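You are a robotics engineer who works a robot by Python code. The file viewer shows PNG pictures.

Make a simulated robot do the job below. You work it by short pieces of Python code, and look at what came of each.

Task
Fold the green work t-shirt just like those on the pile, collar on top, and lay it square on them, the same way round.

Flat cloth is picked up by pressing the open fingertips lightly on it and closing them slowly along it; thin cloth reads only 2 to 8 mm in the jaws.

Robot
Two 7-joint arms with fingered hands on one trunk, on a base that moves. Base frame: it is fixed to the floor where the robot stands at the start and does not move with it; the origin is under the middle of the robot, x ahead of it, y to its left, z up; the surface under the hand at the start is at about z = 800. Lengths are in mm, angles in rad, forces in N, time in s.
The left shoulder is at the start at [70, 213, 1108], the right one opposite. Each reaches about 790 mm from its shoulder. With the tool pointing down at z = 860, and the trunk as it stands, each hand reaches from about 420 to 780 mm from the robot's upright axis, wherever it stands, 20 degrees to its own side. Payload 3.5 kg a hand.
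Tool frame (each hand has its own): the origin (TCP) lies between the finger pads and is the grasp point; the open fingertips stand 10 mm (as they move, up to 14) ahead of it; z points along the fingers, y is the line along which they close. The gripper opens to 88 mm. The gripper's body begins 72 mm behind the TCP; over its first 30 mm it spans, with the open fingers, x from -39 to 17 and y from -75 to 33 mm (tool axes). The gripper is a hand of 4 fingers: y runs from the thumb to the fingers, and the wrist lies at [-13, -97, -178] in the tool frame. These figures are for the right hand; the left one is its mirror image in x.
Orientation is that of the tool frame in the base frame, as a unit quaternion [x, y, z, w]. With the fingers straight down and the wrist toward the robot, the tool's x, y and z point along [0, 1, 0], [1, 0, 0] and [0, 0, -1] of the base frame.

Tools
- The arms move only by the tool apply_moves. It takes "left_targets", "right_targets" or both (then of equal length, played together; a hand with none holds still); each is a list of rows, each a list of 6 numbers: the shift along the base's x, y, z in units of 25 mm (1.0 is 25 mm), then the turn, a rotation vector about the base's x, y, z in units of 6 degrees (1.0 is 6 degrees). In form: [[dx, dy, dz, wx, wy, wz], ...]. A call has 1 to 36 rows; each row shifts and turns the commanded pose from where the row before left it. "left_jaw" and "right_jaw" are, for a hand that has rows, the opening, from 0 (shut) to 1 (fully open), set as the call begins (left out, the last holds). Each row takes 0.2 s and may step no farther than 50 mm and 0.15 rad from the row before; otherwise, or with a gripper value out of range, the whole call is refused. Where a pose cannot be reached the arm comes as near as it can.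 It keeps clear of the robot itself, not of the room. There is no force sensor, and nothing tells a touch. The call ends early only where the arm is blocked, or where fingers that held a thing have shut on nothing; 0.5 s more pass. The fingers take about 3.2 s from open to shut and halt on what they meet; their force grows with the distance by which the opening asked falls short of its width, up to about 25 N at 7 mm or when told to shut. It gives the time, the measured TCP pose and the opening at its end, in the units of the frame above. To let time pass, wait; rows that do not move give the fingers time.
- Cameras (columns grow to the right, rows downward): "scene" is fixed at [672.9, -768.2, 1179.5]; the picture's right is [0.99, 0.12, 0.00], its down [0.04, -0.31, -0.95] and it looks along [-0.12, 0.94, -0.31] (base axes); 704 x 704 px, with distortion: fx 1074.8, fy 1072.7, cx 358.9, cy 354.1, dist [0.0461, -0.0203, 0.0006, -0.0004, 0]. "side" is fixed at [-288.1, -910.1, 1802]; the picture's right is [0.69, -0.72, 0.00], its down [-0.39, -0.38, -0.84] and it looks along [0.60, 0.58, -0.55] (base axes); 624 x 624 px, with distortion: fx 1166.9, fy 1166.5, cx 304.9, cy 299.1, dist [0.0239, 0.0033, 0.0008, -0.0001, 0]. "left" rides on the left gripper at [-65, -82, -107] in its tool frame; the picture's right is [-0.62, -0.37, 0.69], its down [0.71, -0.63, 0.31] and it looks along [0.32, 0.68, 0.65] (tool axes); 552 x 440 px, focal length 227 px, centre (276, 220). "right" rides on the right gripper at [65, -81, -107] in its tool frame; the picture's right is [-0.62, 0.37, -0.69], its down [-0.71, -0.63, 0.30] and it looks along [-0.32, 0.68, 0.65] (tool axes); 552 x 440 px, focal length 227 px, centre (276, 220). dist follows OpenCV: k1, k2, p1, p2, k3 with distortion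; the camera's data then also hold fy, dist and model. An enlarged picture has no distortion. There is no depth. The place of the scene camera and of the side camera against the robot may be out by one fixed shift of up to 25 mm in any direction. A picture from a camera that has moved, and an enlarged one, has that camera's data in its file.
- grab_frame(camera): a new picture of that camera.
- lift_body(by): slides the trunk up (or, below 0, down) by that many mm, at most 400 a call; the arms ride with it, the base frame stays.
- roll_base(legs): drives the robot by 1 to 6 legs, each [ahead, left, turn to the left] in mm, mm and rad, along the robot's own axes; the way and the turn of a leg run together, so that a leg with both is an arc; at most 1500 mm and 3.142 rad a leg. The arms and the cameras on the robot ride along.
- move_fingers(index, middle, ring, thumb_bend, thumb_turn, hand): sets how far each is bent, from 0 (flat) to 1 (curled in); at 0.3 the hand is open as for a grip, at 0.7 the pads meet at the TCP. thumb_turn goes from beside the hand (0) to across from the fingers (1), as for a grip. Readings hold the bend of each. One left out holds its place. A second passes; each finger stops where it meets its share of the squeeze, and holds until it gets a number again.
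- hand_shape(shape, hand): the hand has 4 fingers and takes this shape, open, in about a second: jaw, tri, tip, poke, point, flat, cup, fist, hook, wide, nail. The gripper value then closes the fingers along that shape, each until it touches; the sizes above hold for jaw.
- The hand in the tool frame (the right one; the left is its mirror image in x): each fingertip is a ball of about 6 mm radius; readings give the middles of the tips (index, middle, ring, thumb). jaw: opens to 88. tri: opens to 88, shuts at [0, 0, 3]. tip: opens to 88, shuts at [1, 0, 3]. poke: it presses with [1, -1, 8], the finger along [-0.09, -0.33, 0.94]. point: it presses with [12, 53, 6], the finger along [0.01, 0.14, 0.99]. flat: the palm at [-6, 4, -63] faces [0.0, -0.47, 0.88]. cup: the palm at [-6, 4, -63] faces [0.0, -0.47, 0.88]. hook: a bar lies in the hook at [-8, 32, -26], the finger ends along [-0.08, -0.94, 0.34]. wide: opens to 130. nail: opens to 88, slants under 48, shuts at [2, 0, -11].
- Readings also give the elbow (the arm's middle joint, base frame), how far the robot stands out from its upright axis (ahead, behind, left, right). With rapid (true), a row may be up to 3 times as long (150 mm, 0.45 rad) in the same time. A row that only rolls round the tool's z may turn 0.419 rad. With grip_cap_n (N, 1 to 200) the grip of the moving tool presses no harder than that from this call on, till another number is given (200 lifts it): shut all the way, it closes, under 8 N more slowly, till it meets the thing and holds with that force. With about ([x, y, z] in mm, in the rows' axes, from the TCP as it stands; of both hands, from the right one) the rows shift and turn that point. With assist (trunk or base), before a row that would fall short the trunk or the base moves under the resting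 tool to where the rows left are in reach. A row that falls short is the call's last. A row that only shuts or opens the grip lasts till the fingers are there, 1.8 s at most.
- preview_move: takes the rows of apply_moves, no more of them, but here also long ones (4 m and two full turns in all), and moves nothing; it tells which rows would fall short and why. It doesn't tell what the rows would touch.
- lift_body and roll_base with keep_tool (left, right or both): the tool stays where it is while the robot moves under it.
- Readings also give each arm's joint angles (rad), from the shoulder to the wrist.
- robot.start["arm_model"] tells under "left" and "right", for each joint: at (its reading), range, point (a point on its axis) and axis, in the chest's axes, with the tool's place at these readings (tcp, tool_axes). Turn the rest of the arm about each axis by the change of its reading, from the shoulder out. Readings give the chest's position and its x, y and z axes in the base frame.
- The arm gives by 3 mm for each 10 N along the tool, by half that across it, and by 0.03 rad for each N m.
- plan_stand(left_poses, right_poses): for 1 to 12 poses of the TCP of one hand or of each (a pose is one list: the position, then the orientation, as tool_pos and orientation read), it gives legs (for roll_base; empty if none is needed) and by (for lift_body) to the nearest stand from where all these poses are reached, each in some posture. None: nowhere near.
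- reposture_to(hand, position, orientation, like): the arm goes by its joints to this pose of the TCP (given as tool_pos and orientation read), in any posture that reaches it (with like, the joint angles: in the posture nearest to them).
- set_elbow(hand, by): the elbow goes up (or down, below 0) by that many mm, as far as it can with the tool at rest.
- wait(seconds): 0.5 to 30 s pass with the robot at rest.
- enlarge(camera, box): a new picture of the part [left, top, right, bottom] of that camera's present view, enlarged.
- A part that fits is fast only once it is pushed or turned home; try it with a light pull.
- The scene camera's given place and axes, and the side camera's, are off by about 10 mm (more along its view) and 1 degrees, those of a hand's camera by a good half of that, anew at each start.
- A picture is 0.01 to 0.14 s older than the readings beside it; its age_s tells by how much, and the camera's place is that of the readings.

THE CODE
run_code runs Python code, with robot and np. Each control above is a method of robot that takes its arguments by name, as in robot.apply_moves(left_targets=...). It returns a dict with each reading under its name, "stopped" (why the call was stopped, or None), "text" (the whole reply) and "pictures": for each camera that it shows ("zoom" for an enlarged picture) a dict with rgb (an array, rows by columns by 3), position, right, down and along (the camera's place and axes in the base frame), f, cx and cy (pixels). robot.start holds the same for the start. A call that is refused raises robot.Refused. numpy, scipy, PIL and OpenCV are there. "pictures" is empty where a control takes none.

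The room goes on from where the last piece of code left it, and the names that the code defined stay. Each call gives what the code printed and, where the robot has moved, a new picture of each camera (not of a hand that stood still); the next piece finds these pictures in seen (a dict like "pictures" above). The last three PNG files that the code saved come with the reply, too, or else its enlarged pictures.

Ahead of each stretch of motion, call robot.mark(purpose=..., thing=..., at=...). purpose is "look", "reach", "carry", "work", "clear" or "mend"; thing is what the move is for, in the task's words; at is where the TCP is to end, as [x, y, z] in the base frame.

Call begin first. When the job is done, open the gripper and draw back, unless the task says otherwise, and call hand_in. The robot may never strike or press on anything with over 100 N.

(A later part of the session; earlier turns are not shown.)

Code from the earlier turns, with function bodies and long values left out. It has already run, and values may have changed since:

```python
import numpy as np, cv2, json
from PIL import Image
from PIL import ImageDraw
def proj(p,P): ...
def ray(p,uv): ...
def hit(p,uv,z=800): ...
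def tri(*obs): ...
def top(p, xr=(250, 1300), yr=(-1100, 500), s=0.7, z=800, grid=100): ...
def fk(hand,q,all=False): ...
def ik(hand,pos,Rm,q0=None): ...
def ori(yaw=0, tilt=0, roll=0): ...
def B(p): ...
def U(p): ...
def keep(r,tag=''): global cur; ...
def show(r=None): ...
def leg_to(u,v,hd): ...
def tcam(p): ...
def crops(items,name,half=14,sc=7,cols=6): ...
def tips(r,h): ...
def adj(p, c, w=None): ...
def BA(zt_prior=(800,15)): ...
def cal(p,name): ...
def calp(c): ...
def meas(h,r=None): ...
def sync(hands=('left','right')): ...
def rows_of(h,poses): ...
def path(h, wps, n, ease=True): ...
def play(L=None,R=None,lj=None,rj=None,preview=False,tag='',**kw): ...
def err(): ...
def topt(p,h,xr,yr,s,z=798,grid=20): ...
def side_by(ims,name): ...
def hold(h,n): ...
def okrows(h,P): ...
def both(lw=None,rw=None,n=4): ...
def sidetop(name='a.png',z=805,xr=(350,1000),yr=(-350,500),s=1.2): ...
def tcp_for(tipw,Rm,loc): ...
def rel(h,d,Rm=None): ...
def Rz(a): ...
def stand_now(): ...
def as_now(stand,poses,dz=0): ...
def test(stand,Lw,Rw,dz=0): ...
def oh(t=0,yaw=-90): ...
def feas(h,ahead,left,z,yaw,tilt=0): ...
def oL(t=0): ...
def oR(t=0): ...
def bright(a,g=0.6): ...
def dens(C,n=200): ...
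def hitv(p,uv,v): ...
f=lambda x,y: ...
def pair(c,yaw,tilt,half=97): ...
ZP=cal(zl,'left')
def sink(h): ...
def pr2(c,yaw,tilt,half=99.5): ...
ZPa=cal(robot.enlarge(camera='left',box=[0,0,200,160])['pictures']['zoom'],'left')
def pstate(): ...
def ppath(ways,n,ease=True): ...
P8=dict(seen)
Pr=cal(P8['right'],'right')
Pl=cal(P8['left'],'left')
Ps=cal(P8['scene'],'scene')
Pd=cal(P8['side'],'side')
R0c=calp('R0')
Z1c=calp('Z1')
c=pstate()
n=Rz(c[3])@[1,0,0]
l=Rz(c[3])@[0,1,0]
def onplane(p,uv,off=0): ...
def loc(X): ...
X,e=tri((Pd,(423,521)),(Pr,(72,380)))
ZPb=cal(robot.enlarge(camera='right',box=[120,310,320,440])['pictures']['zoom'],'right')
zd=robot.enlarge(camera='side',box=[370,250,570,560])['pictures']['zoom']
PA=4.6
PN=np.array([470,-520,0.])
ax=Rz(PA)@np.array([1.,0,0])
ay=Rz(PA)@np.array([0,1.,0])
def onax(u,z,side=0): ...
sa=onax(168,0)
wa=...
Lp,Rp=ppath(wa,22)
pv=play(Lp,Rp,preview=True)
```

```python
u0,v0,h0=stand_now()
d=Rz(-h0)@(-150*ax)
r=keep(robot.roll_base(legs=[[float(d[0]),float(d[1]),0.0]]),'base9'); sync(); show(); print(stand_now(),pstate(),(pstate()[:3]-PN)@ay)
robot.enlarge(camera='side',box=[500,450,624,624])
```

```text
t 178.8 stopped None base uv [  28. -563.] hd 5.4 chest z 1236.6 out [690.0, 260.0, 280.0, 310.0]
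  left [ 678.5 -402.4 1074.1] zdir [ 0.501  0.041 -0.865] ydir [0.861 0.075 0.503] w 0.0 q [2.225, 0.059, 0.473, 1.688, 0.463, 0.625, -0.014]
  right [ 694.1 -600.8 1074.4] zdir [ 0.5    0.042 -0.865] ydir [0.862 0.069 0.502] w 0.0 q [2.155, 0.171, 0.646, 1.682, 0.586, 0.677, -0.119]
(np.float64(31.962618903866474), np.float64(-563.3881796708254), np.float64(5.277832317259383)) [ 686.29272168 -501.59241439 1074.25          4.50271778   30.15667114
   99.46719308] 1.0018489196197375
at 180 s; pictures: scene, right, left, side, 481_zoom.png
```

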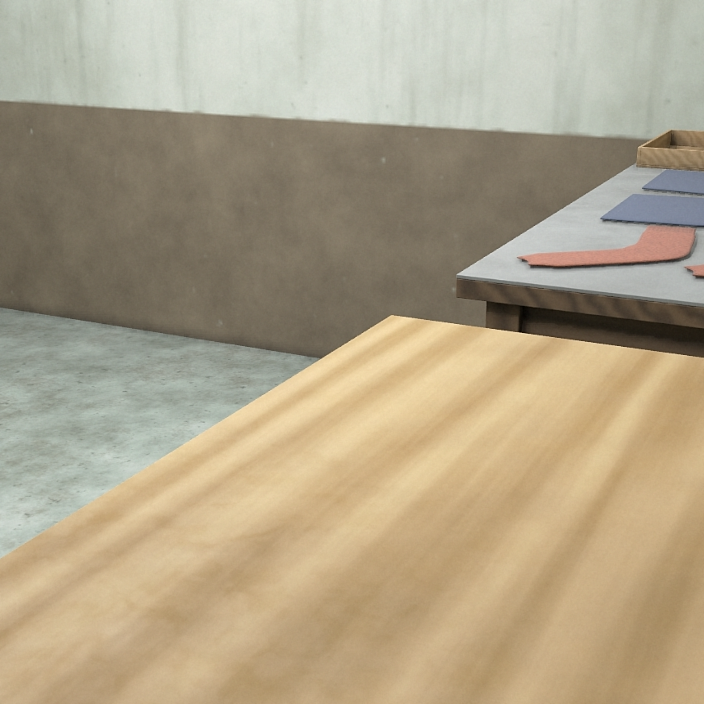

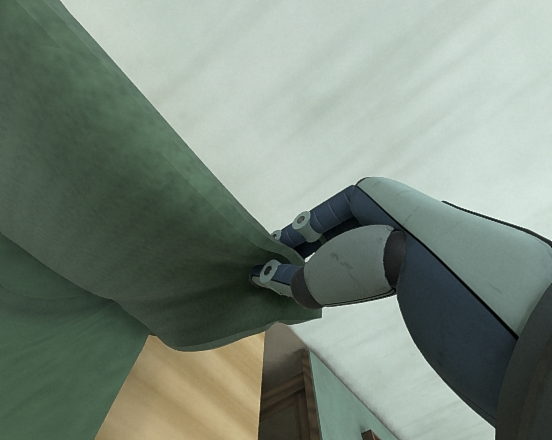

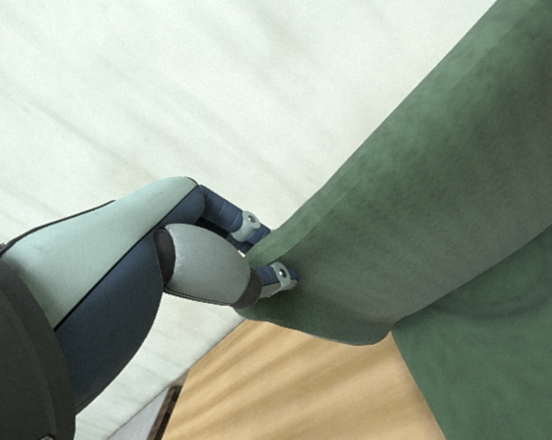

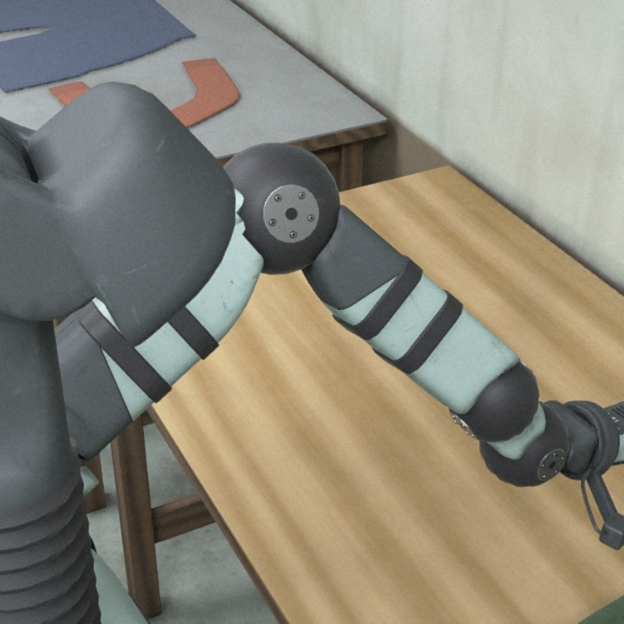

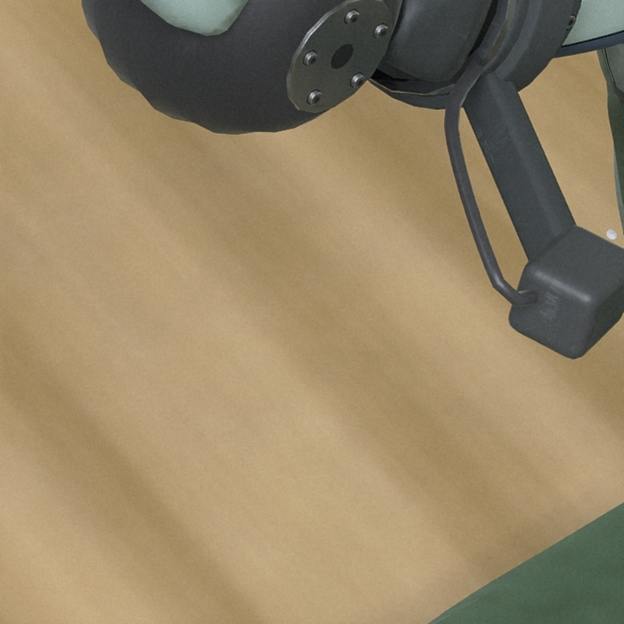

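```python
wb=[(onax(630,990),PA,37),(onax(565,915),PA,44),(onax(530,886),PA,47),(onax(507,877),PA,48)]
Lp,Rp=ppath(wb,16)
pv=play(Lp,Rp,preview=True)
if 'every row' in pv['text']:
    r=play(Lp,Rp,tag='lay2'); err()
```

```text
every row is in reach
left fingertips at the last pose, as now bent (base frame): [[339.0, -564.0, 878.0], [344.0, -550.0, 877.0], [343.0, -535.0, 879.0], [330.0, -554.0, 867.0]]
right fingertips at the last pose, as now bent (base frame): [[293.0, -746.0, 878.0], [289.0, -762.0, 877.0], [281.0, -773.0, 876.0], [282.0, -749.0, 868.0]]
  left pos [ 498.8 -417.5  878.5] off [-0.1  0.3  1.5] rot [-0.03  0.2  -0.01] w 0.0 tipz [872.6 872.2 873.4 862.2] bend [0.68, 0.69, 0.71, 0.67, 1.0]
  right pos [ 514.6 -615.8  877.9] off [-0.2  0.4  0.9] rot [ 0.22 -0.16 -0.19] w 0.0 tipz [872.1 871.  870.  862.9] bend [0.67, 0.7, 0.72, 0.68, 1.0]
at 183 s; pictures: scene, right, left, side
```

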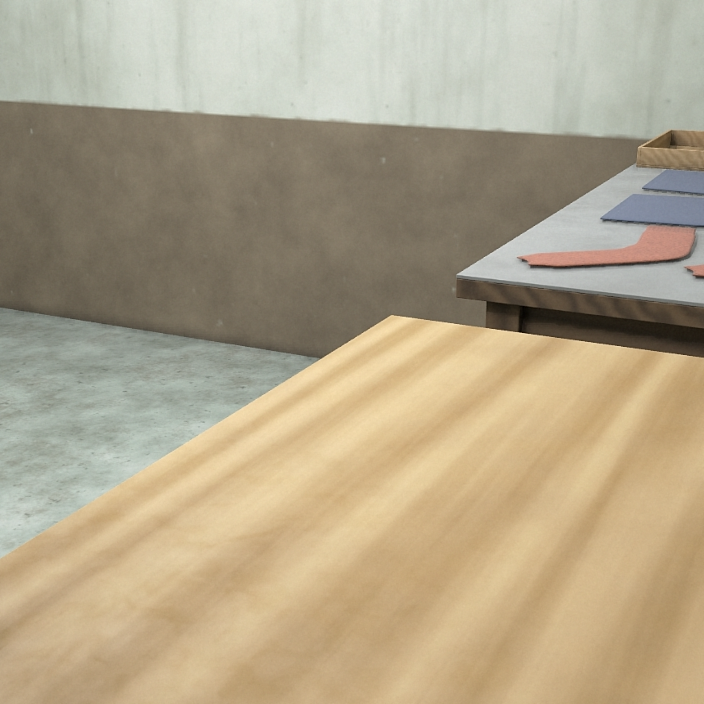

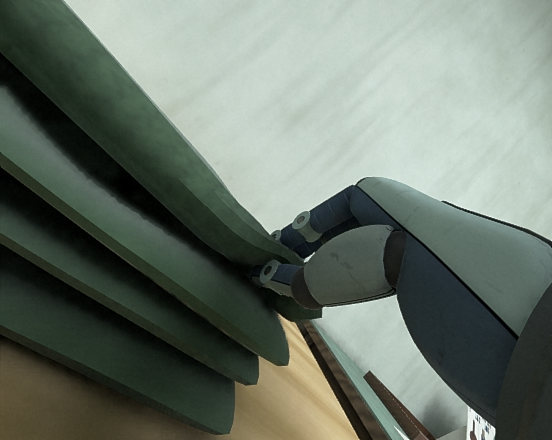

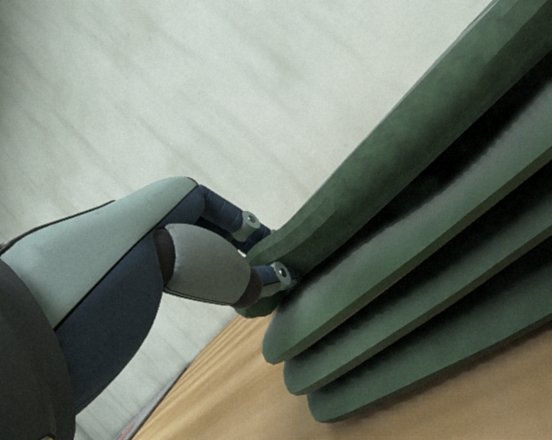

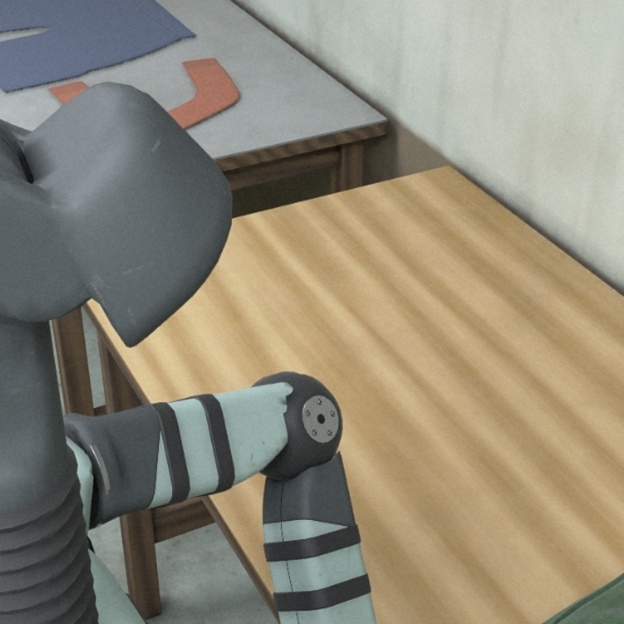

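```python
P9=dict(seen); Pr=cal(P9['right'],'right');Pl=cal(P9['left'],'left')
def uvz(X): X=np.array(X); return np.array([(X-PN)@ax+470,(X-PN)@ay,X[2]]).round(1)
print('top near-left',[ (uvz(X),np.round(e,1)) for X,e in [tri((Pl,(266,358)),(ZP,(366,48)),(Z1c,(191,257)))]])
print('top near-right',[ (uvz(X),np.round(e,1)) for X,e in [tri((Pr,(287,362)),(ZP,(168,88)),(Z1c,(378,396)))]])
print('bottom near-left',[ (uvz(X),np.round(e,1)) for X,e in [tri((Pl,(311,416)),(ZP,(416,80)),(Z1c,(158,259)))]])
# the same edge lines seen by both hand cameras
def edge(Lc,Rc):
    out=[]
    for uv in dens(np.array(Lc,float),4):
        X,e=min((tri((Pl,uv),(Pr,w)) for w in dens(np.array(Rc,float),300)),key=lambda a:a[1][0]); out.append((uvz(X).tolist(),round(e[0],2)))
    return out
# frontal views in the plane of the pile's near edge
def front(p,u,s=2.6):
    Y,Z=np.meshgrid(170-np.arange(int(340*s))/s,930-np.arange(int(140*s))/s)
    X=PN+ax*(u-470)+Y[...,None]*ay+Z[...,None]*np.array([0,0,1.]); uv=np.nan_to_num(proj(p,X),nan=-1e4).astype(np.float32)
    im=Image.fromarray((255*(cv2.remap(p['rgb'],uv[...,0],uv[...,1],cv2.INTER_CUBIC)/255.)**0.65).astype(np.uint8)); d=ImageDraw.Draw(im,'RGBA')
    for y in range(-160,161,20): d.line([((170-y)*s,0),((170-y)*s,im.height)],fill=(255,255,255,50)); d.text(((170-y)*s,0),str(y),fill='red')
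    for z in range(800,930,20): d.line([(0,(930-z)*s),(im.width,(930-z)*s)],fill=(255,255,255,50)); d.text((0,(930-z)*s),str(z),fill='red')
    return im
a,b=front(Pl,478),front(Pr,478); M=Image.new('RGB',(a.width,2*a.height));M.paste(a,(0,0));M.paste(b,(0,a.height));M.save('a.png')
```

```text
top near-left [(array([471.9, 131.9, 849.4]), array([3. , 4.2, 1.3]))]
top near-right [(array([ 471.9, -134.8,  849.3]), array([0.7, 0.7, 0.3]))]
bottom near-left [(array([471. , 137.5, 810. ]), array([2.7, 4.3, 1.8]))]
at 183 s; pictures: a.png
```

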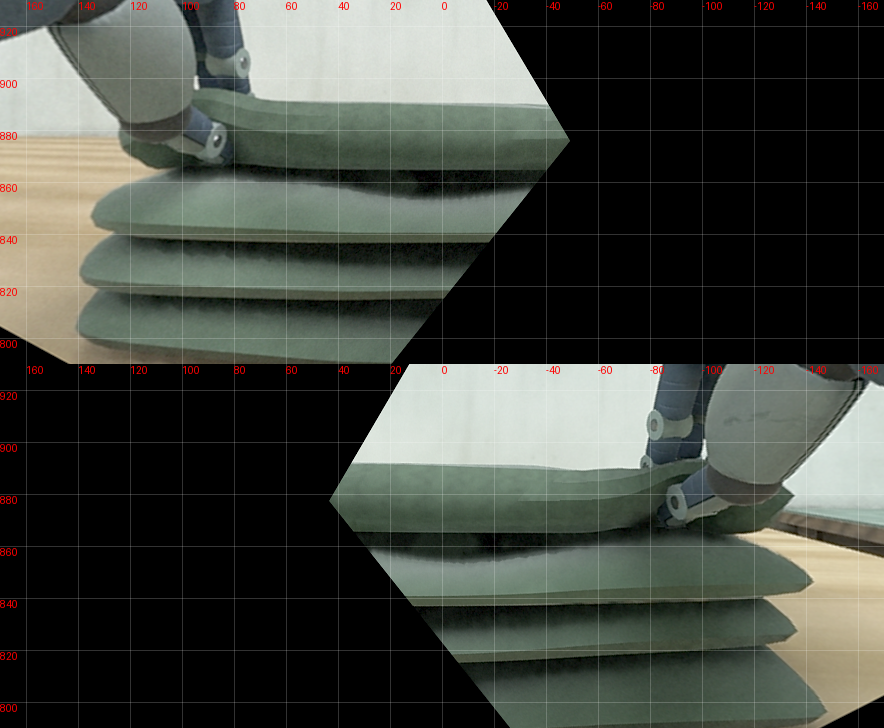

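```python
Lp,Rp=ppath([(onax(498,879,4),PA,48,100.5)],3)
r=play(Lp,Rp,tag='lay3'); err()
robot.mark(purpose='clear',thing='folded green work t-shirt on the pile',at=B(onax(420,1000,130)).tolist())
st_=[(onax(498,z,4),PA,48,100.5) for z in (879,880,882,884,886,888,890,891,892)]
Lp=[pair(*w)[0] for w in st_];Rp=[pair(*w)[1] for w in st_]
wc=[(onax(480,892,4),PA,44,100.5),(onax(452,890,4),PA,34,100.5),(onax(430,905,4),PA,22,104)]
r=play(Lp,Rp,lj=0.45,rj=0.45,tag='let go'); err()
Lp,Rp=ppath(wc,9)
pv=play(Lp,Rp,preview=True)
```

```text
left pos [ 489.5 -413.7  880. ] off [ 0.  -0.1  1. ] rot [ 0.03  0.22 -0.16] w 0.0 tipz [874.1 873.7 874.9 863.6] bend [0.68, 0.69, 0.71, 0.67, 1.0]
  right pos [ 505.5 -614.1  879.7] off [-0.2 -0.1  0.7] rot [ 0.15  0.01 -0.11] w 0.0 tipz [873.9 872.8 871.8 864.7] bend [0.68, 0.7, 0.72, 0.68, 1.0]
  left pos [ 488.9 -413.4  893. ] off [-0.6  0.1  1. ] rot [-0.03  0.2  -0.01] w 40.6 tipz [904.5 903.6 907.  863.8] bend [0.52, 0.51, 0.52, 0.52, 1.0]
  right pos [ 506.3 -614.   892.1] off [ 0.6 -0.1  0.1] rot [ 0.15  0.01 -0.11] w 39.7 tipz [903.2 902.4 904.5 864.3] bend [0.52, 0.51, 0.52, 0.53, 1.0]
every row is in reach
left fingertips at the last pose, as now bent (base frame): [[286.0, -541.0, 913.0], [290.0, -528.0, 912.0], [292.0, -514.0, 916.0], [239.0, -524.0, 893.0]]
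right fingertips at the last pose, as now bent (base frame): [[237.0, -733.0, 913.0], [234.0, -747.0, 912.0], [230.0, -760.0, 914.0], [189.0, -726.0, 893.0]]
at 188 s; pictures: scene, right, left, side
```

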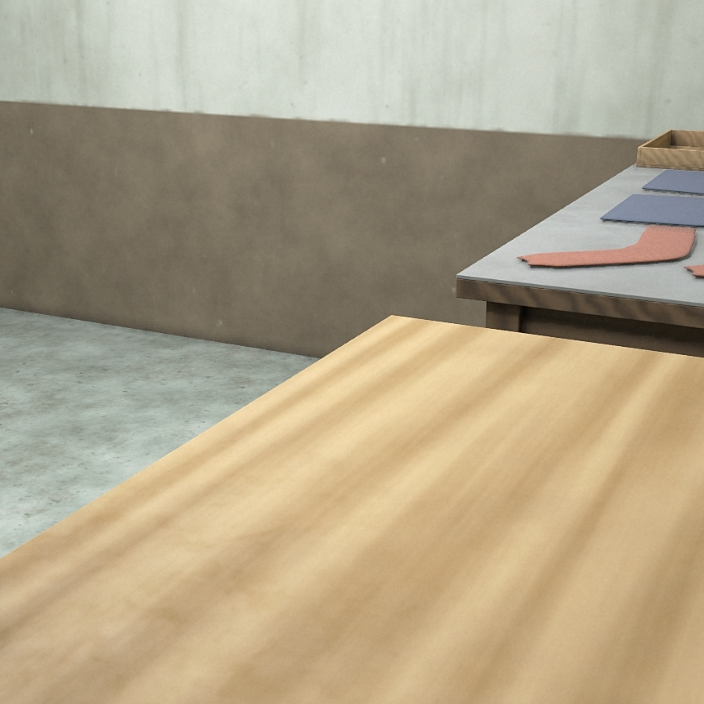

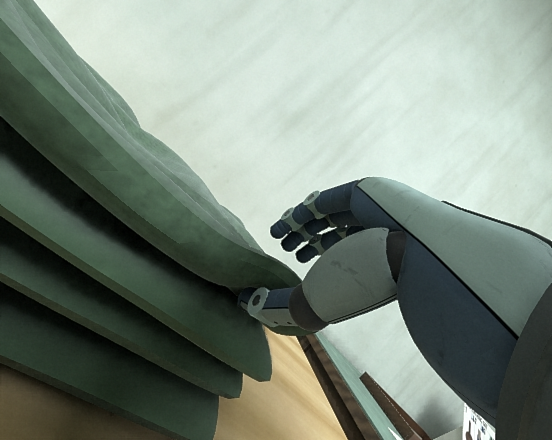

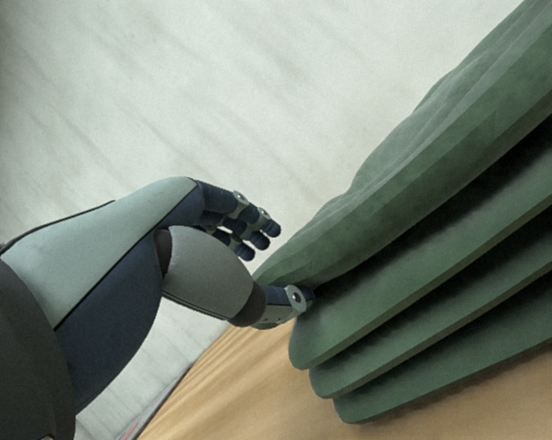

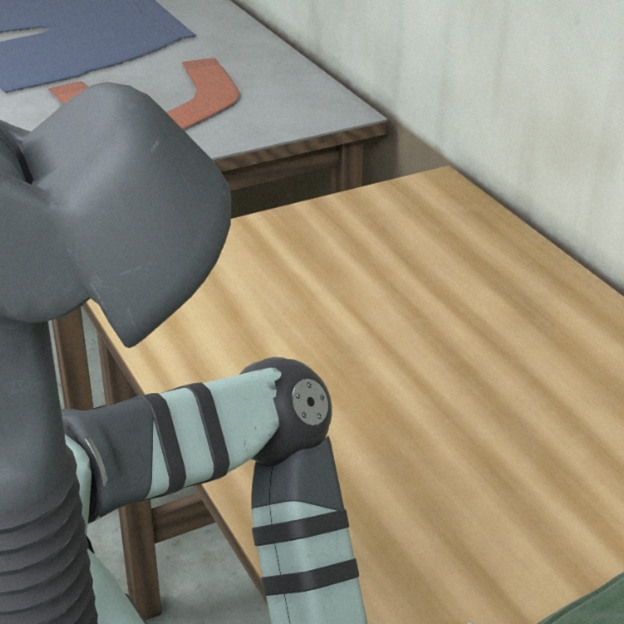

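```python
wc=[(onax(480,892,4),PA,44,100.5),(onax(452,891,4),PA,34,100.5),(onax(436,915,4),PA,20,108),(onax(460,1000,2),PA,0,150),(onax(500,1070,0),PA,-12,195)]
Lp,Rp=ppath(wc,20)
pv=play(Lp,Rp,preview=True)
if 'every row' in pv['text']:
    r=play(Lp[:9],Rp[:9],tag='out')
    r=play(Lp[9:],Rp[9:],lj=1,rj=1,tag='up'); err()
    Pl=cal(robot.grab_frame(camera='left')['pictures']['left'],'left');Pr=cal(robot.grab_frame(camera='right')['pictures']['right'],'right')
    def outline(im,xr,yr,s):
        d=ImageDraw.Draw(im); pts=[onax(470,0,133),onax(463,0,0),onax(470,0,-135),onax(800,0,-136),np.array([830,-554.5,0]),np.array([816,-413,0]),onax(790,0,136)]
        d.line([((yr[1]-p[1])*s,(xr[1]-p[0])*s) for p in pts+pts[:1]],fill='yellow'); return im
    xr,yr=(410,900),(-730,-290)
    side_by([outline(top(p,xr,yr,1.5,872,50),xr,yr,1.5) for p in (Pl,Pr)],'a.png')
```

```text
left hand would fall short: row 14, 15, 16, 17, 18, 19, 20 (row 14: joint 3, 7 at its end (1 is at the shoulder); short by 10.0 mm and 0.035 rad; another posture of the arm reaches the last pose; with assist the robot looks for a place from which the rows are in reach)
right hand would fall short: row 15, 16, 17, 18, 19, 20 (row 15: joint 3, 6, 7 at its end (1 is at the shoulder); short by 13.0 mm and 0.035 rad; another posture of the arm reaches the last pose; with assist the robot looks for a place from which the rows are in reach)
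left fingertips at the last pose, as now bent (base frame): [[375.0, -474.0, 1062.0], [378.0, -460.0, 1062.0], [383.0, -447.0, 1065.0], [325.0, -456.0, 1074.0]]
right fingertips at the last pose, as now bent (base frame): [[281.0, -842.0, 1062.0], [277.0, -856.0, 1061.0], [275.0, -870.0, 1064.0], [230.0, -834.0, 1073.0]]
at 188 s; pictures: scene, side
```

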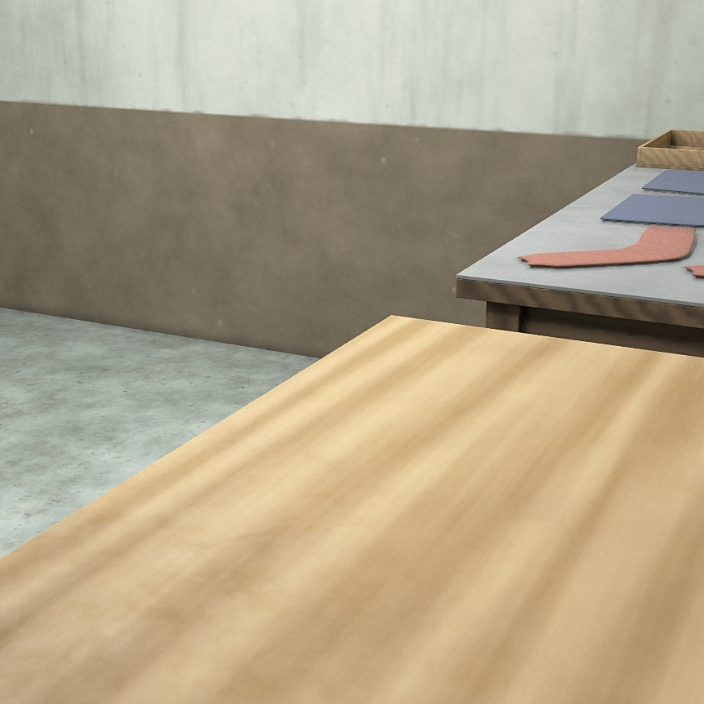

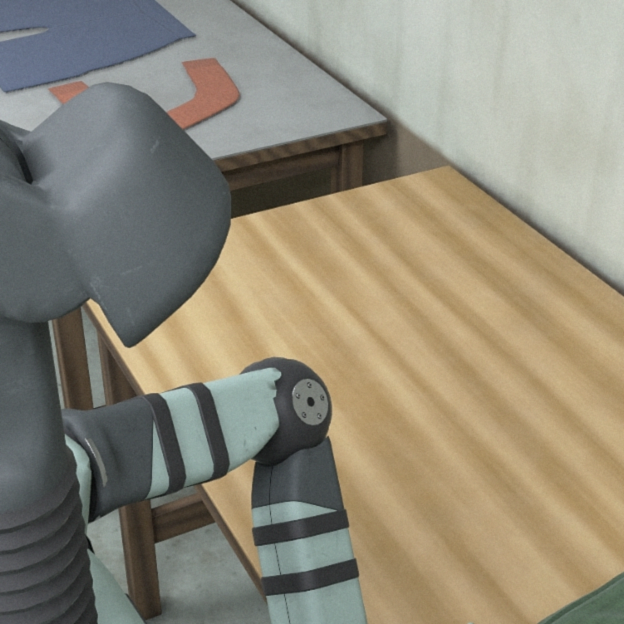

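```python
show()
cands={
'A':[(onax(480,892,4),PA,44,100.5),(onax(456,891,4),PA,38,100.5),(onax(452,925,4),PA,32,104),(onax(500,1010,2),PA,24,130),(onax(560,1090,0),PA,5,180)],
'B':[(onax(480,892,4),PA,44,100.5),(onax(456,891,4),PA,38,100.5),(onax(456,930,4),PA,36,101),(onax(530,1030,2),PA,30,105),(onax(580,1110,0),PA,10,130),(onax(560,1120,0),PA,-10,190)],
'C':[(onax(480,892,4),PA,44,100.5),(onax(456,891,4),PA,38,100.5),(onax(450,930,4),PA,34,104),(onax(470,1020,2),PA,28,150),(onax(500,1120,0),PA,15,200)],
'D':[(onax(480,892,4),PA,44,100.5),(onax(456,891,4),PA,34,100.5),(onax(450,915,4),PA,15,101),(onax(470,960,2),PA,-5,102),(onax(500,1060,0),PA,-12,110)]}
for k,w in cands.items():
    Lp,Rp=ppath(w,22); t=robot.preview_move(left_targets=rows_of('left',Lp),right_targets=rows_of('right',Rp))['text']
    print(k,len(Lp),[l[:200] for l in t.split('\n') if 'fingertips' not in l])
```

```text
t 188.4 stopped None base uv [  28. -563.] hd 5.4 chest z 1236.4 out [500.0, 260.0, 340.0, 330.0]
  left [ 488.9 -413.4  893. ] zdir [ 0.738  0.059 -0.672] ydir [0.67  0.054 0.741] w 40.6 q [1.401, 0.255, 0.703, 1.953, 0.773, 1.941, 0.031]
  right [ 506.3 -614.   892.1] zdir [ 0.741  0.06  -0.669] ydir [0.667 0.05  0.743] w 39.7 q [1.361, 0.248, 0.761, 1.932, 0.742, 1.957, -0.045]
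A 22 ['left hand would fall short: row 17, 18, 19, 20, 21 (row 17: joint 3, 7 at its end (1 is at the shoulder); short by 14.0 mm and 0.035 rad; another posture of the arm reaches the last pose; with assist ', 'right hand would fall short: row 18, 19, 20, 21 (row 18: joint 3, 7 at its end (1 is at the shoulder); short by 12.0 mm and 0.035 rad; another posture of the arm reaches the last pose; with assist the']
B 22 ['left hand would fall short: row 16, 17, 18, 19, 20, 21, 22 (row 16: joint 3, 7 at its end (1 is at the shoulder); short by 6.0 mm and 0.035 rad; another posture of the arm reaches the last pose; with ', 'right hand would fall short: row 17, 18, 19, 20, 21, 22 (row 17: joint 3, 7 at its end (1 is at the shoulder); short by 7.0 mm and 0.035 rad; another posture of the arm reaches the last pose; with ass']
C 22 ['left hand would fall short: row 13, 14, 19, 20, 21 (row 13: joint 4 at its end (1 is at the shoulder); short by 7.0 mm and 0.0 rad; another posture of the arm reaches the last pose; with assist the ro', 'right hand would fall short: row 14, 15 (row 14: joint 4 at its end (1 is at the shoulder); short by 20.0 mm and 0.035 rad; another posture of the arm reaches the last pose; with assist the robot look']
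D 22 ['left hand would fall short: row 17, 18, 19, 20, 21 (row 17: joint 3, 6 at its end (1 is at the shoulder); short by 14.0 mm and 0.017 rad; another posture of the arm reaches the last pose; with assist ', 'right hand would fall short: row 17, 18, 19, 20, 21, 22 (row 17: joint 3, 6 at its end (1 is at the shoulder); short by 15.0 mm and 0.017 rad; another posture of the arm reaches the last pose; with as']
at 188 s; pictures: scene, side
```

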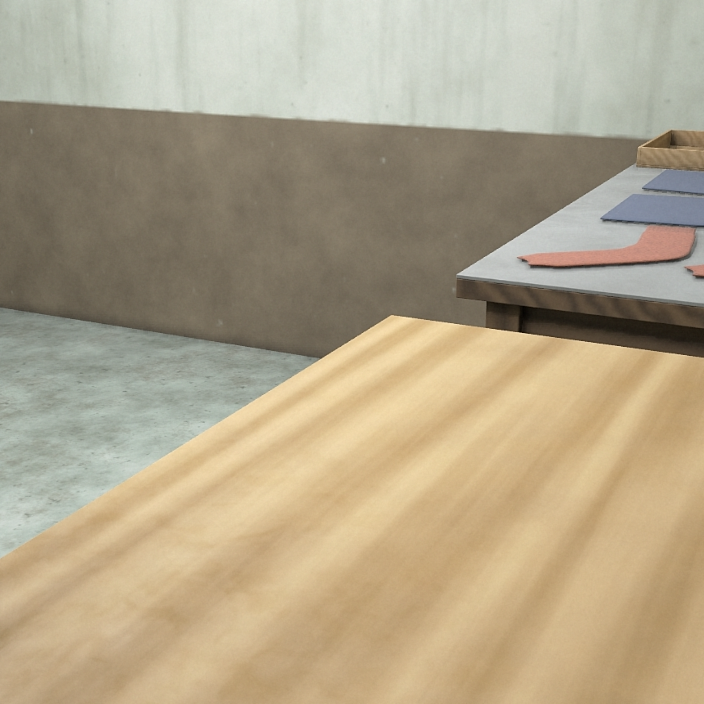

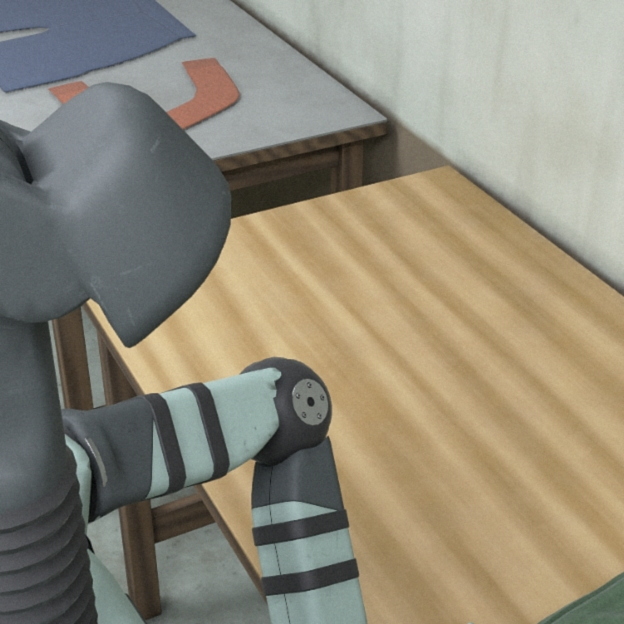

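```python
Lp,Rp=ppath([(onax(480,891,4),PA,42,100.5),(onax(456,890,4),PA,32,100.5),(onax(446,910,4),PA,20,102)],9)
pv=play(Lp,Rp,preview=True)
if 'every row' in pv['text']:
    r=play(Lp,Rp,tag='out'); err(); show()
    cands={'A':[(onax(465,990,2),PA,2,140),(onax(500,1070,0),PA,-12,195)],'B':[(onax(500,990,2),PA,10,120),(onax(540,1080,0),PA,-10,170)],'C':[(onax(480,1060,0),PA,-10,110)]}
    for k,w in cands.items():
        Lp,Rp=ppath(w,12); t=robot.preview_move(left_targets=rows_of('left',Lp),right_targets=rows_of('right',Rp))['text']
        print(k,len(Lp),[l[:200] for l in t.split('\n') if 'fingertips' not in l])
```

```text
every row is in reach
left fingertips at the last pose, as now bent (base frame): [[301.0, -547.0, 917.0], [305.0, -533.0, 916.0], [307.0, -519.0, 920.0], [253.0, -529.0, 899.0]]
right fingertips at the last pose, as now bent (base frame): [[254.0, -735.0, 917.0], [250.0, -749.0, 916.0], [246.0, -762.0, 919.0], [204.0, -728.0, 899.0]]
  left pos [ 437.6 -416.5  910.8] off [ 0.1 -0.2  0.8] rot [ 0.14 -0.09  0.14] w 40.5 tipz [911.2 909.9 914.3 892.6] bend [0.52, 0.51, 0.52, 0.52, 1.0]
  right pos [ 454.5 -619.6  910.1] off [0.5 0.  0.1] rot [-0.19 -0.15  0.18] w 39.5 tipz [910.1 908.9 912.1 891.8] bend [0.52, 0.51, 0.52, 0.53, 1.0]
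t 190.9 stopped None base uv [  28. -563.] hd 5.4 chest z 1236.2 out [470.0, 260.0, 460.0, 450.0]
  left [ 437.6 -416.5  910.8] zdir [ 0.342  0.031 -0.939] ydir [0.936 0.077 0.344] w 40.5 q [1.201, 0.738, 1.302, 2.311, 0.585, 1.539, -0.798]
  right [ 454.5 -619.6  910.1] zdir [ 0.343  0.025 -0.939] ydir [0.936 0.079 0.344] w 39.5 q [1.112, 0.702, 1.377, 2.292, 0.518, 1.597, -0.902]
A 12 ['left hand would fall short: row 7, 8, 9, 10, 11, 12 (row 7: joint 3, 7 at its end (1 is at the shoulder); short by 6.0 mm and 0.017 rad; another posture of the arm reaches the last pose; with assist t', 'right hand would fall short: row 8, 9, 10, 11, 12 (row 8: joint 3, 6, 7 at its end (1 is at the shoulder); short by 12.0 mm and 0.035 rad; another posture of the arm reaches the last pose; with assist']
B 12 ['left hand would fall short: row 8, 9, 10, 11, 12 (row 8: joint 3, 7 at its end (1 is at the shoulder); short by 19.0 mm and 0.052 rad; another posture of the arm reaches the last pose; with assist the', 'right hand would fall short: row 9, 10, 11, 12 (row 9: joint 3, 7 at its end (1 is at the shoulder); short by 21.0 mm and 0.07 rad; another posture of the arm reaches the last pose; with assist the ro']
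C 12 ['left hand would fall short: row 9, 10, 11, 12 (row 9: joint 3, 6 at its end (1 is at the shoulder); short by 13.0 mm and 0.052 rad; another posture of the arm reaches the last pose; with assist the ro', 'right hand would fall short: row 9, 10, 11, 12 (row 9: joint 3, 6 at its end (1 is at the shoulder); short by 15.0 mm and 0.052 rad; another posture of the arm reaches the last pose; with assist the r']
at 191 s; pictures: scene, right, left, side
```

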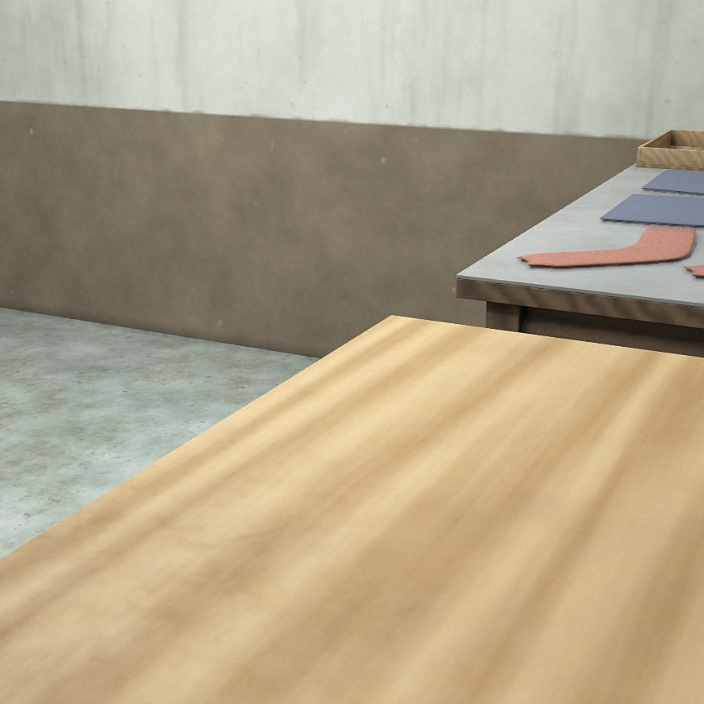

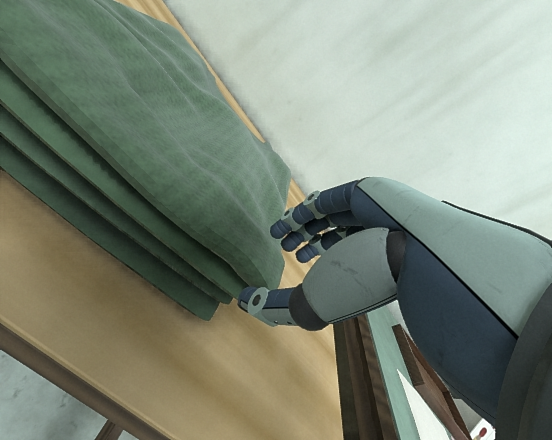

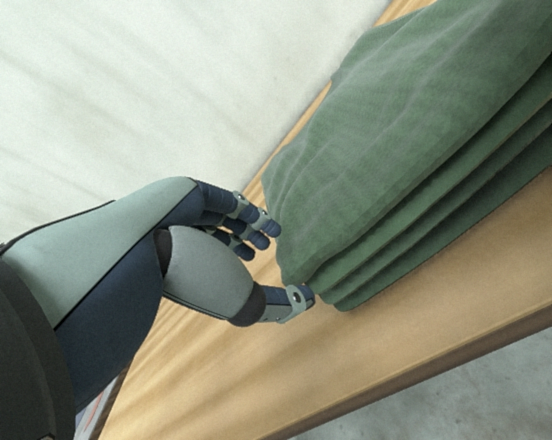

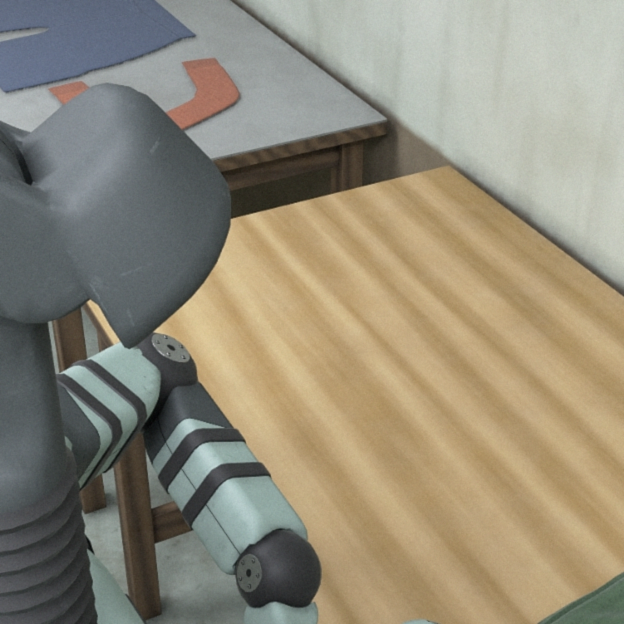

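```python
cands={'A':[(onax(470,1000,2),PA,20,140),(onax(500,1100,0),PA,18,195)],'B':[(onax(480,1000,2),PA,20,130),(onax(520,1090,0),PA,20,170)],'C':[(onax(480,1040,0),PA,15,170)],'D':[(onax(500,1080,0),PA,25,190)],'E':[(onax(480,1000,0),PA,5,150)]}
okc=[]
for k,w in cands.items():
    Lp,Rp=ppath(w,12); t=robot.preview_move(left_targets=rows_of('left',Lp),right_targets=rows_of('right',Rp))['text']
    print(k,len(Lp),[l[:170] for l in t.split('\n') if 'fingertips' not in l])
```

```text
A 12 ['left hand would fall short: row 10, 11 (row 10: joint 3, 7 at its end (1 is at the shoulder); short by 17.0 mm and 0.017 rad; another posture of the arm reaches the last ', 'right hand would fall short: row 11 (row 11: joint 3, 7 at its end (1 is at the shoulder); short by 7.0 mm and 0.0 rad; another posture of the arm reaches the last pose; ']
B 12 ['left hand would fall short: row 11 (row 11: joint 3, 7 at its end (1 is at the shoulder); short by 7.0 mm and 0.0 rad; another posture of the arm reaches the last pose; w']
C 12 ['every row is in reach']
D 12 ['left hand would fall short: row 12 (row 12: joint 3, 4, 7 at its end (1 is at the shoulder); short by 10.0 mm and 0.017 rad; another posture of the arm reaches the last p']
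E 12 ['every row is in reach']
at 191 s; pictures: scene, side
```

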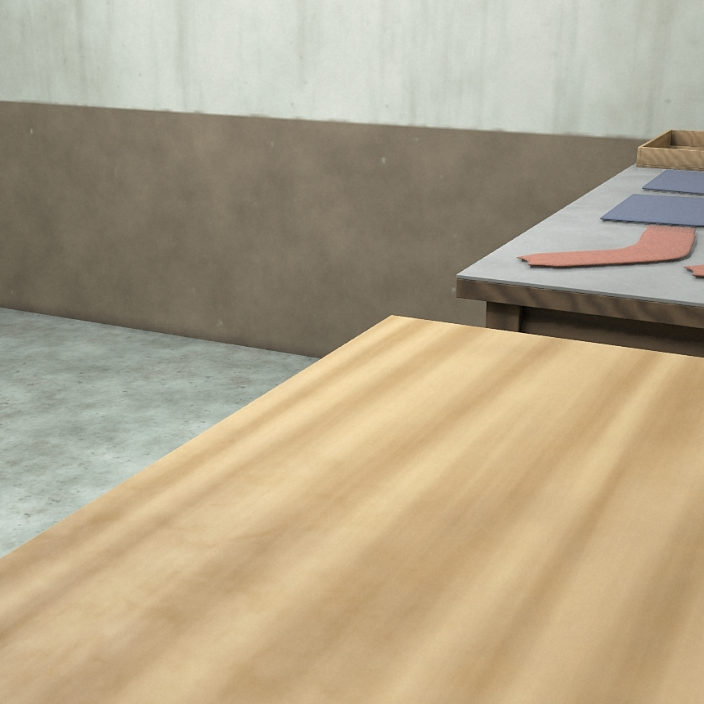

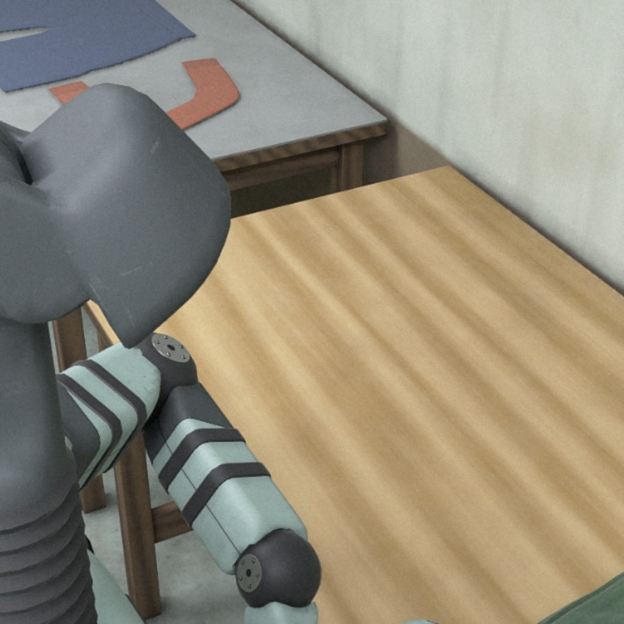

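```python
Lp,Rp=ppath(cands['C'],9)
r=play(Lp,Rp,lj=1,rj=1,tag='up'); err(); show()
Pl=cal(robot.grab_frame(camera='left')['pictures']['left'],'left');Pr=cal(robot.grab_frame(camera='right')['pictures']['right'],'right')
def outline(im,xr,yr,s):
    d=ImageDraw.Draw(im); pts=[onax(470,0,133),onax(463,0,0),onax(470,0,-135),onax(800,0,-136),np.array([830,-554.5,0]),np.array([816,-413,0]),onax(790,0,136)]
    d.line([((yr[1]-p[1])*s,(xr[1]-p[0])*s) for p in pts+pts[:1]],fill='yellow'); return im
xr,yr=(410,900),(-730,-290)
side_by([outline(top(p,xr,yr,1.5,872,50),xr,yr,1.5) for p in (Pl,Pr)],'a.png')
```

```text
left pos [ 465.7 -349.1 1041. ] off [-0.6  0.7  1. ] rot [ 0.15  0.21 -0.08] w 82.0 tipz [1045.3 1044.1 1048.6 1021.4] bend [0.3, 0.3, 0.3, 0.35, 0.97]
  right pos [ 493.8 -689.2 1040.5] off [ 0.2 -0.5  0.5] rot [ 0.3   0.24 -0.06] w 83.3 tipz [1044.8 1044.8 1047.8 1021. ] bend [0.3, 0.3, 0.3, 0.34, 0.97]
t 193.2 stopped None base uv [  28. -563.] hd 5.4 chest z 1236.3 out [520.0, 260.0, 440.0, 470.0]
  left [ 465.7 -349.1 1041. ] zdir [ 0.255  0.023 -0.967] ydir [0.964 0.075 0.256] w 82.0 q [0.4, 0.611, 2.478, 2.459, -0.737, 1.724, -3.016]
  right [ 493.8 -689.2 1040.5] zdir [ 0.254  0.026 -0.967] ydir [0.964 0.075 0.255] w 83.3 q [0.555, 0.735, 2.248, 2.47, -0.831, 1.737, -2.871]
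at 194 s; pictures: scene, right, left, side, a.png
```

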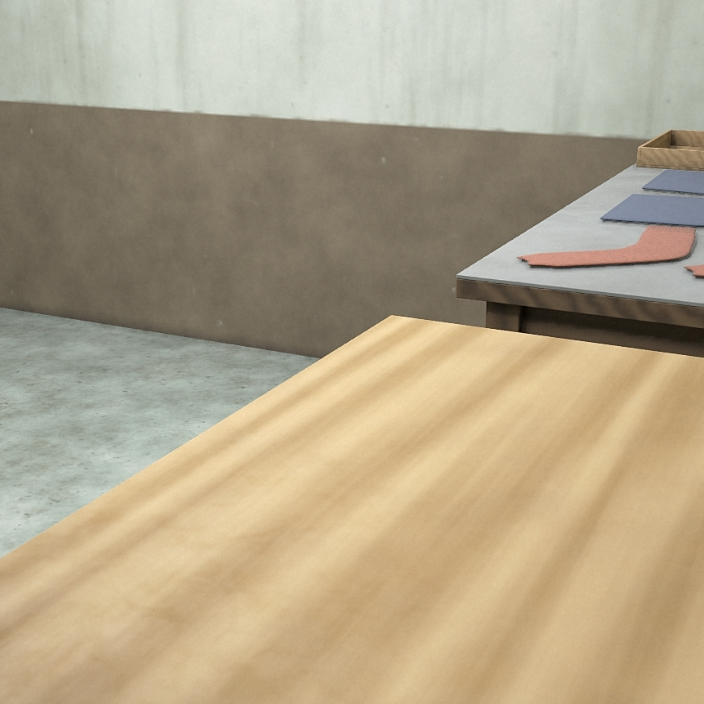

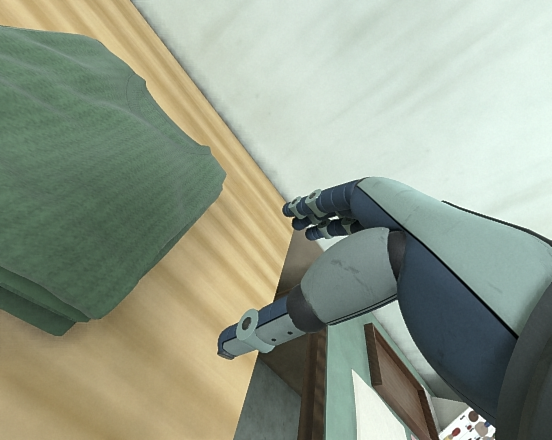

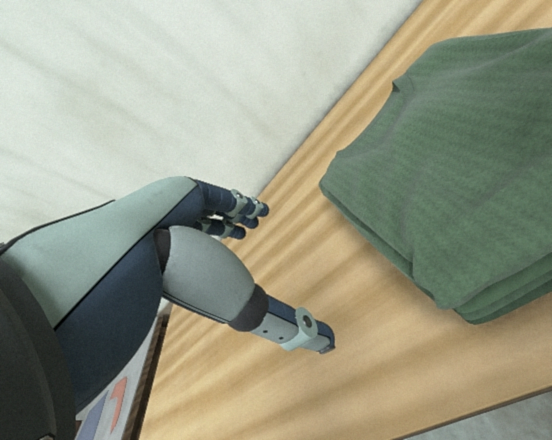

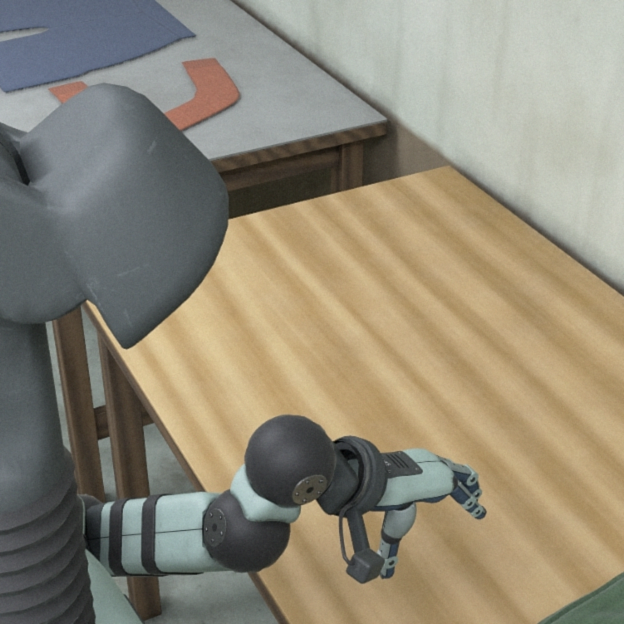

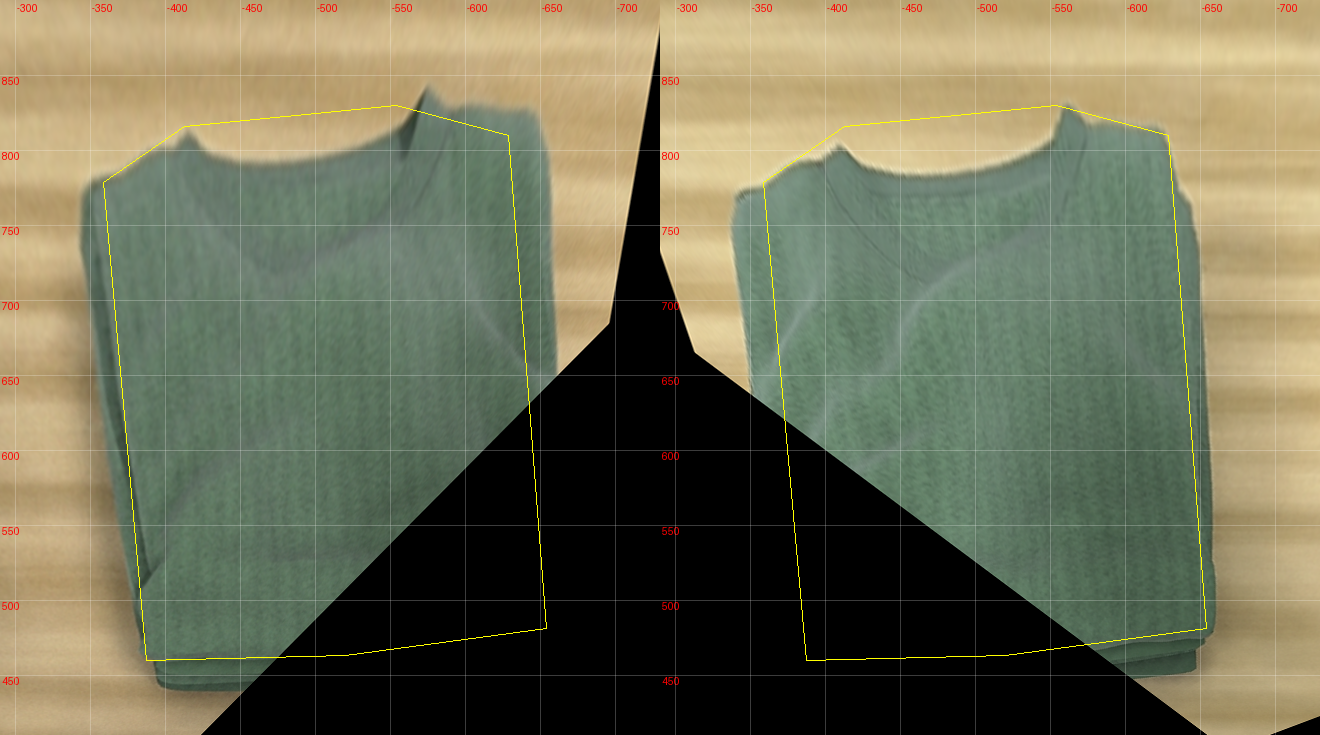

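```python
zl=robot.enlarge(camera='left',box=[300,10,552,340])['pictures']['zoom']; zr=robot.enlarge(camera='right',box=[0,10,250,345])['pictures']['zoom']
bright(zl['rgb'],0.85).save('a.png'); bright(zr['rgb'],0.85).save('b.png')
for nm,a,b in (('collar L',(337,151),(146,81)),('collar R',(393,81),(209,147)),('shoulder L',(320,183),(98,40)),('shoulder R',(436,42),(226,175))):
    X,e=tri((Pl,a),(Pr,b)); print(nm,uvz(X),np.round(e,1))
print('pile collar',uvz([816.4,-412.8,837]),uvz([829.8,-554.5,838.5]),'shoulders',uvz([773,-354.6,850]),uvz([804,-624,848]))
print('near L',[uvz(hit(Pl,(443,310),z)) for z in (862,872)],'near R',[uvz(hit(Pr,(95,320),z)) for z in (862,872)])
# dense heights of the top from the two hand cameras
xr,yr=(470,830),(-660,-360); g=lambda im:cv2.GaussianBlur(np.asarray(im.convert('L'),np.float32),(0,0),0.8)
ZL,ZR=cal(zl,'left'),cal(zr,'right'); zs=np.arange(845,915,2.); sc=[]
for z in zs:
    a=g(top(ZL,xr,yr,1,z,0));b=g(top(ZR,xr,yr,1,z,0)); m=((a>5)&(b>5)).astype(np.float32)
    a=a-cv2.GaussianBlur(a,(0,0),4);b=b-cv2.GaussianBlur(b,(0,0),4); a=np.clip(a,-5,5);b=np.clip(b,-5,5); f=lambda x:cv2.GaussianBlur(x*m,(0,0),14)
    sc.append(f(a*b)/np.sqrt(f(a*a)*f(b*b)+1e-6)*(cv2.erode(m,np.ones((15,15)))))
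sc=np.array(sc); H=zs[sc.argmax(0)]; Cf=sc.max(0)
for i in range(30,360,40): print(xr[1]-i,' '.join(f'{H[i,j]:.0f}' if Cf[i,j]>0.35 else ' . ' for j in range(20,300,35)))
```

```text
collar L [803.   76.9 878.3] [1.2 1.2]
collar R [804.  -72.3 885.1] [1.6 1.6]
shoulder L [767.2 143.4 881.9] [0.4 0.4]
shoulder R [ 763.3 -131.7  895. ] [1.6 1.6]
pile collar [823.9  79.1 837. ] [825.9 -63.2 838.5] shoulders [785.3 140.6 850. ] [ 794.6 -130.5  848. ]
near L [array([477. , 136.5, 862. ]), array([473.1, 135.2, 872. ])] near R [array([ 468.5, -137.6,  862. ]), array([ 464.9, -136.5,  872. ])]
800 899  .  913 911 911 913 913 913
760 845  .   .   .   .   .   .  897
720  .   .   .   .   .  851 851  . 
680  .   .   .   .   .  885 849  . 
640  .   .   .   .   .  883 867  . 
600  .   .   .   .   .   .   .   . 
560  .   .   .   .   .   .   .   . 
520  .   .   .   .   .   .   .   . 
480  .   .   .   .   .   .   .   .
at 197 s; pictures: a.png, b.png
```

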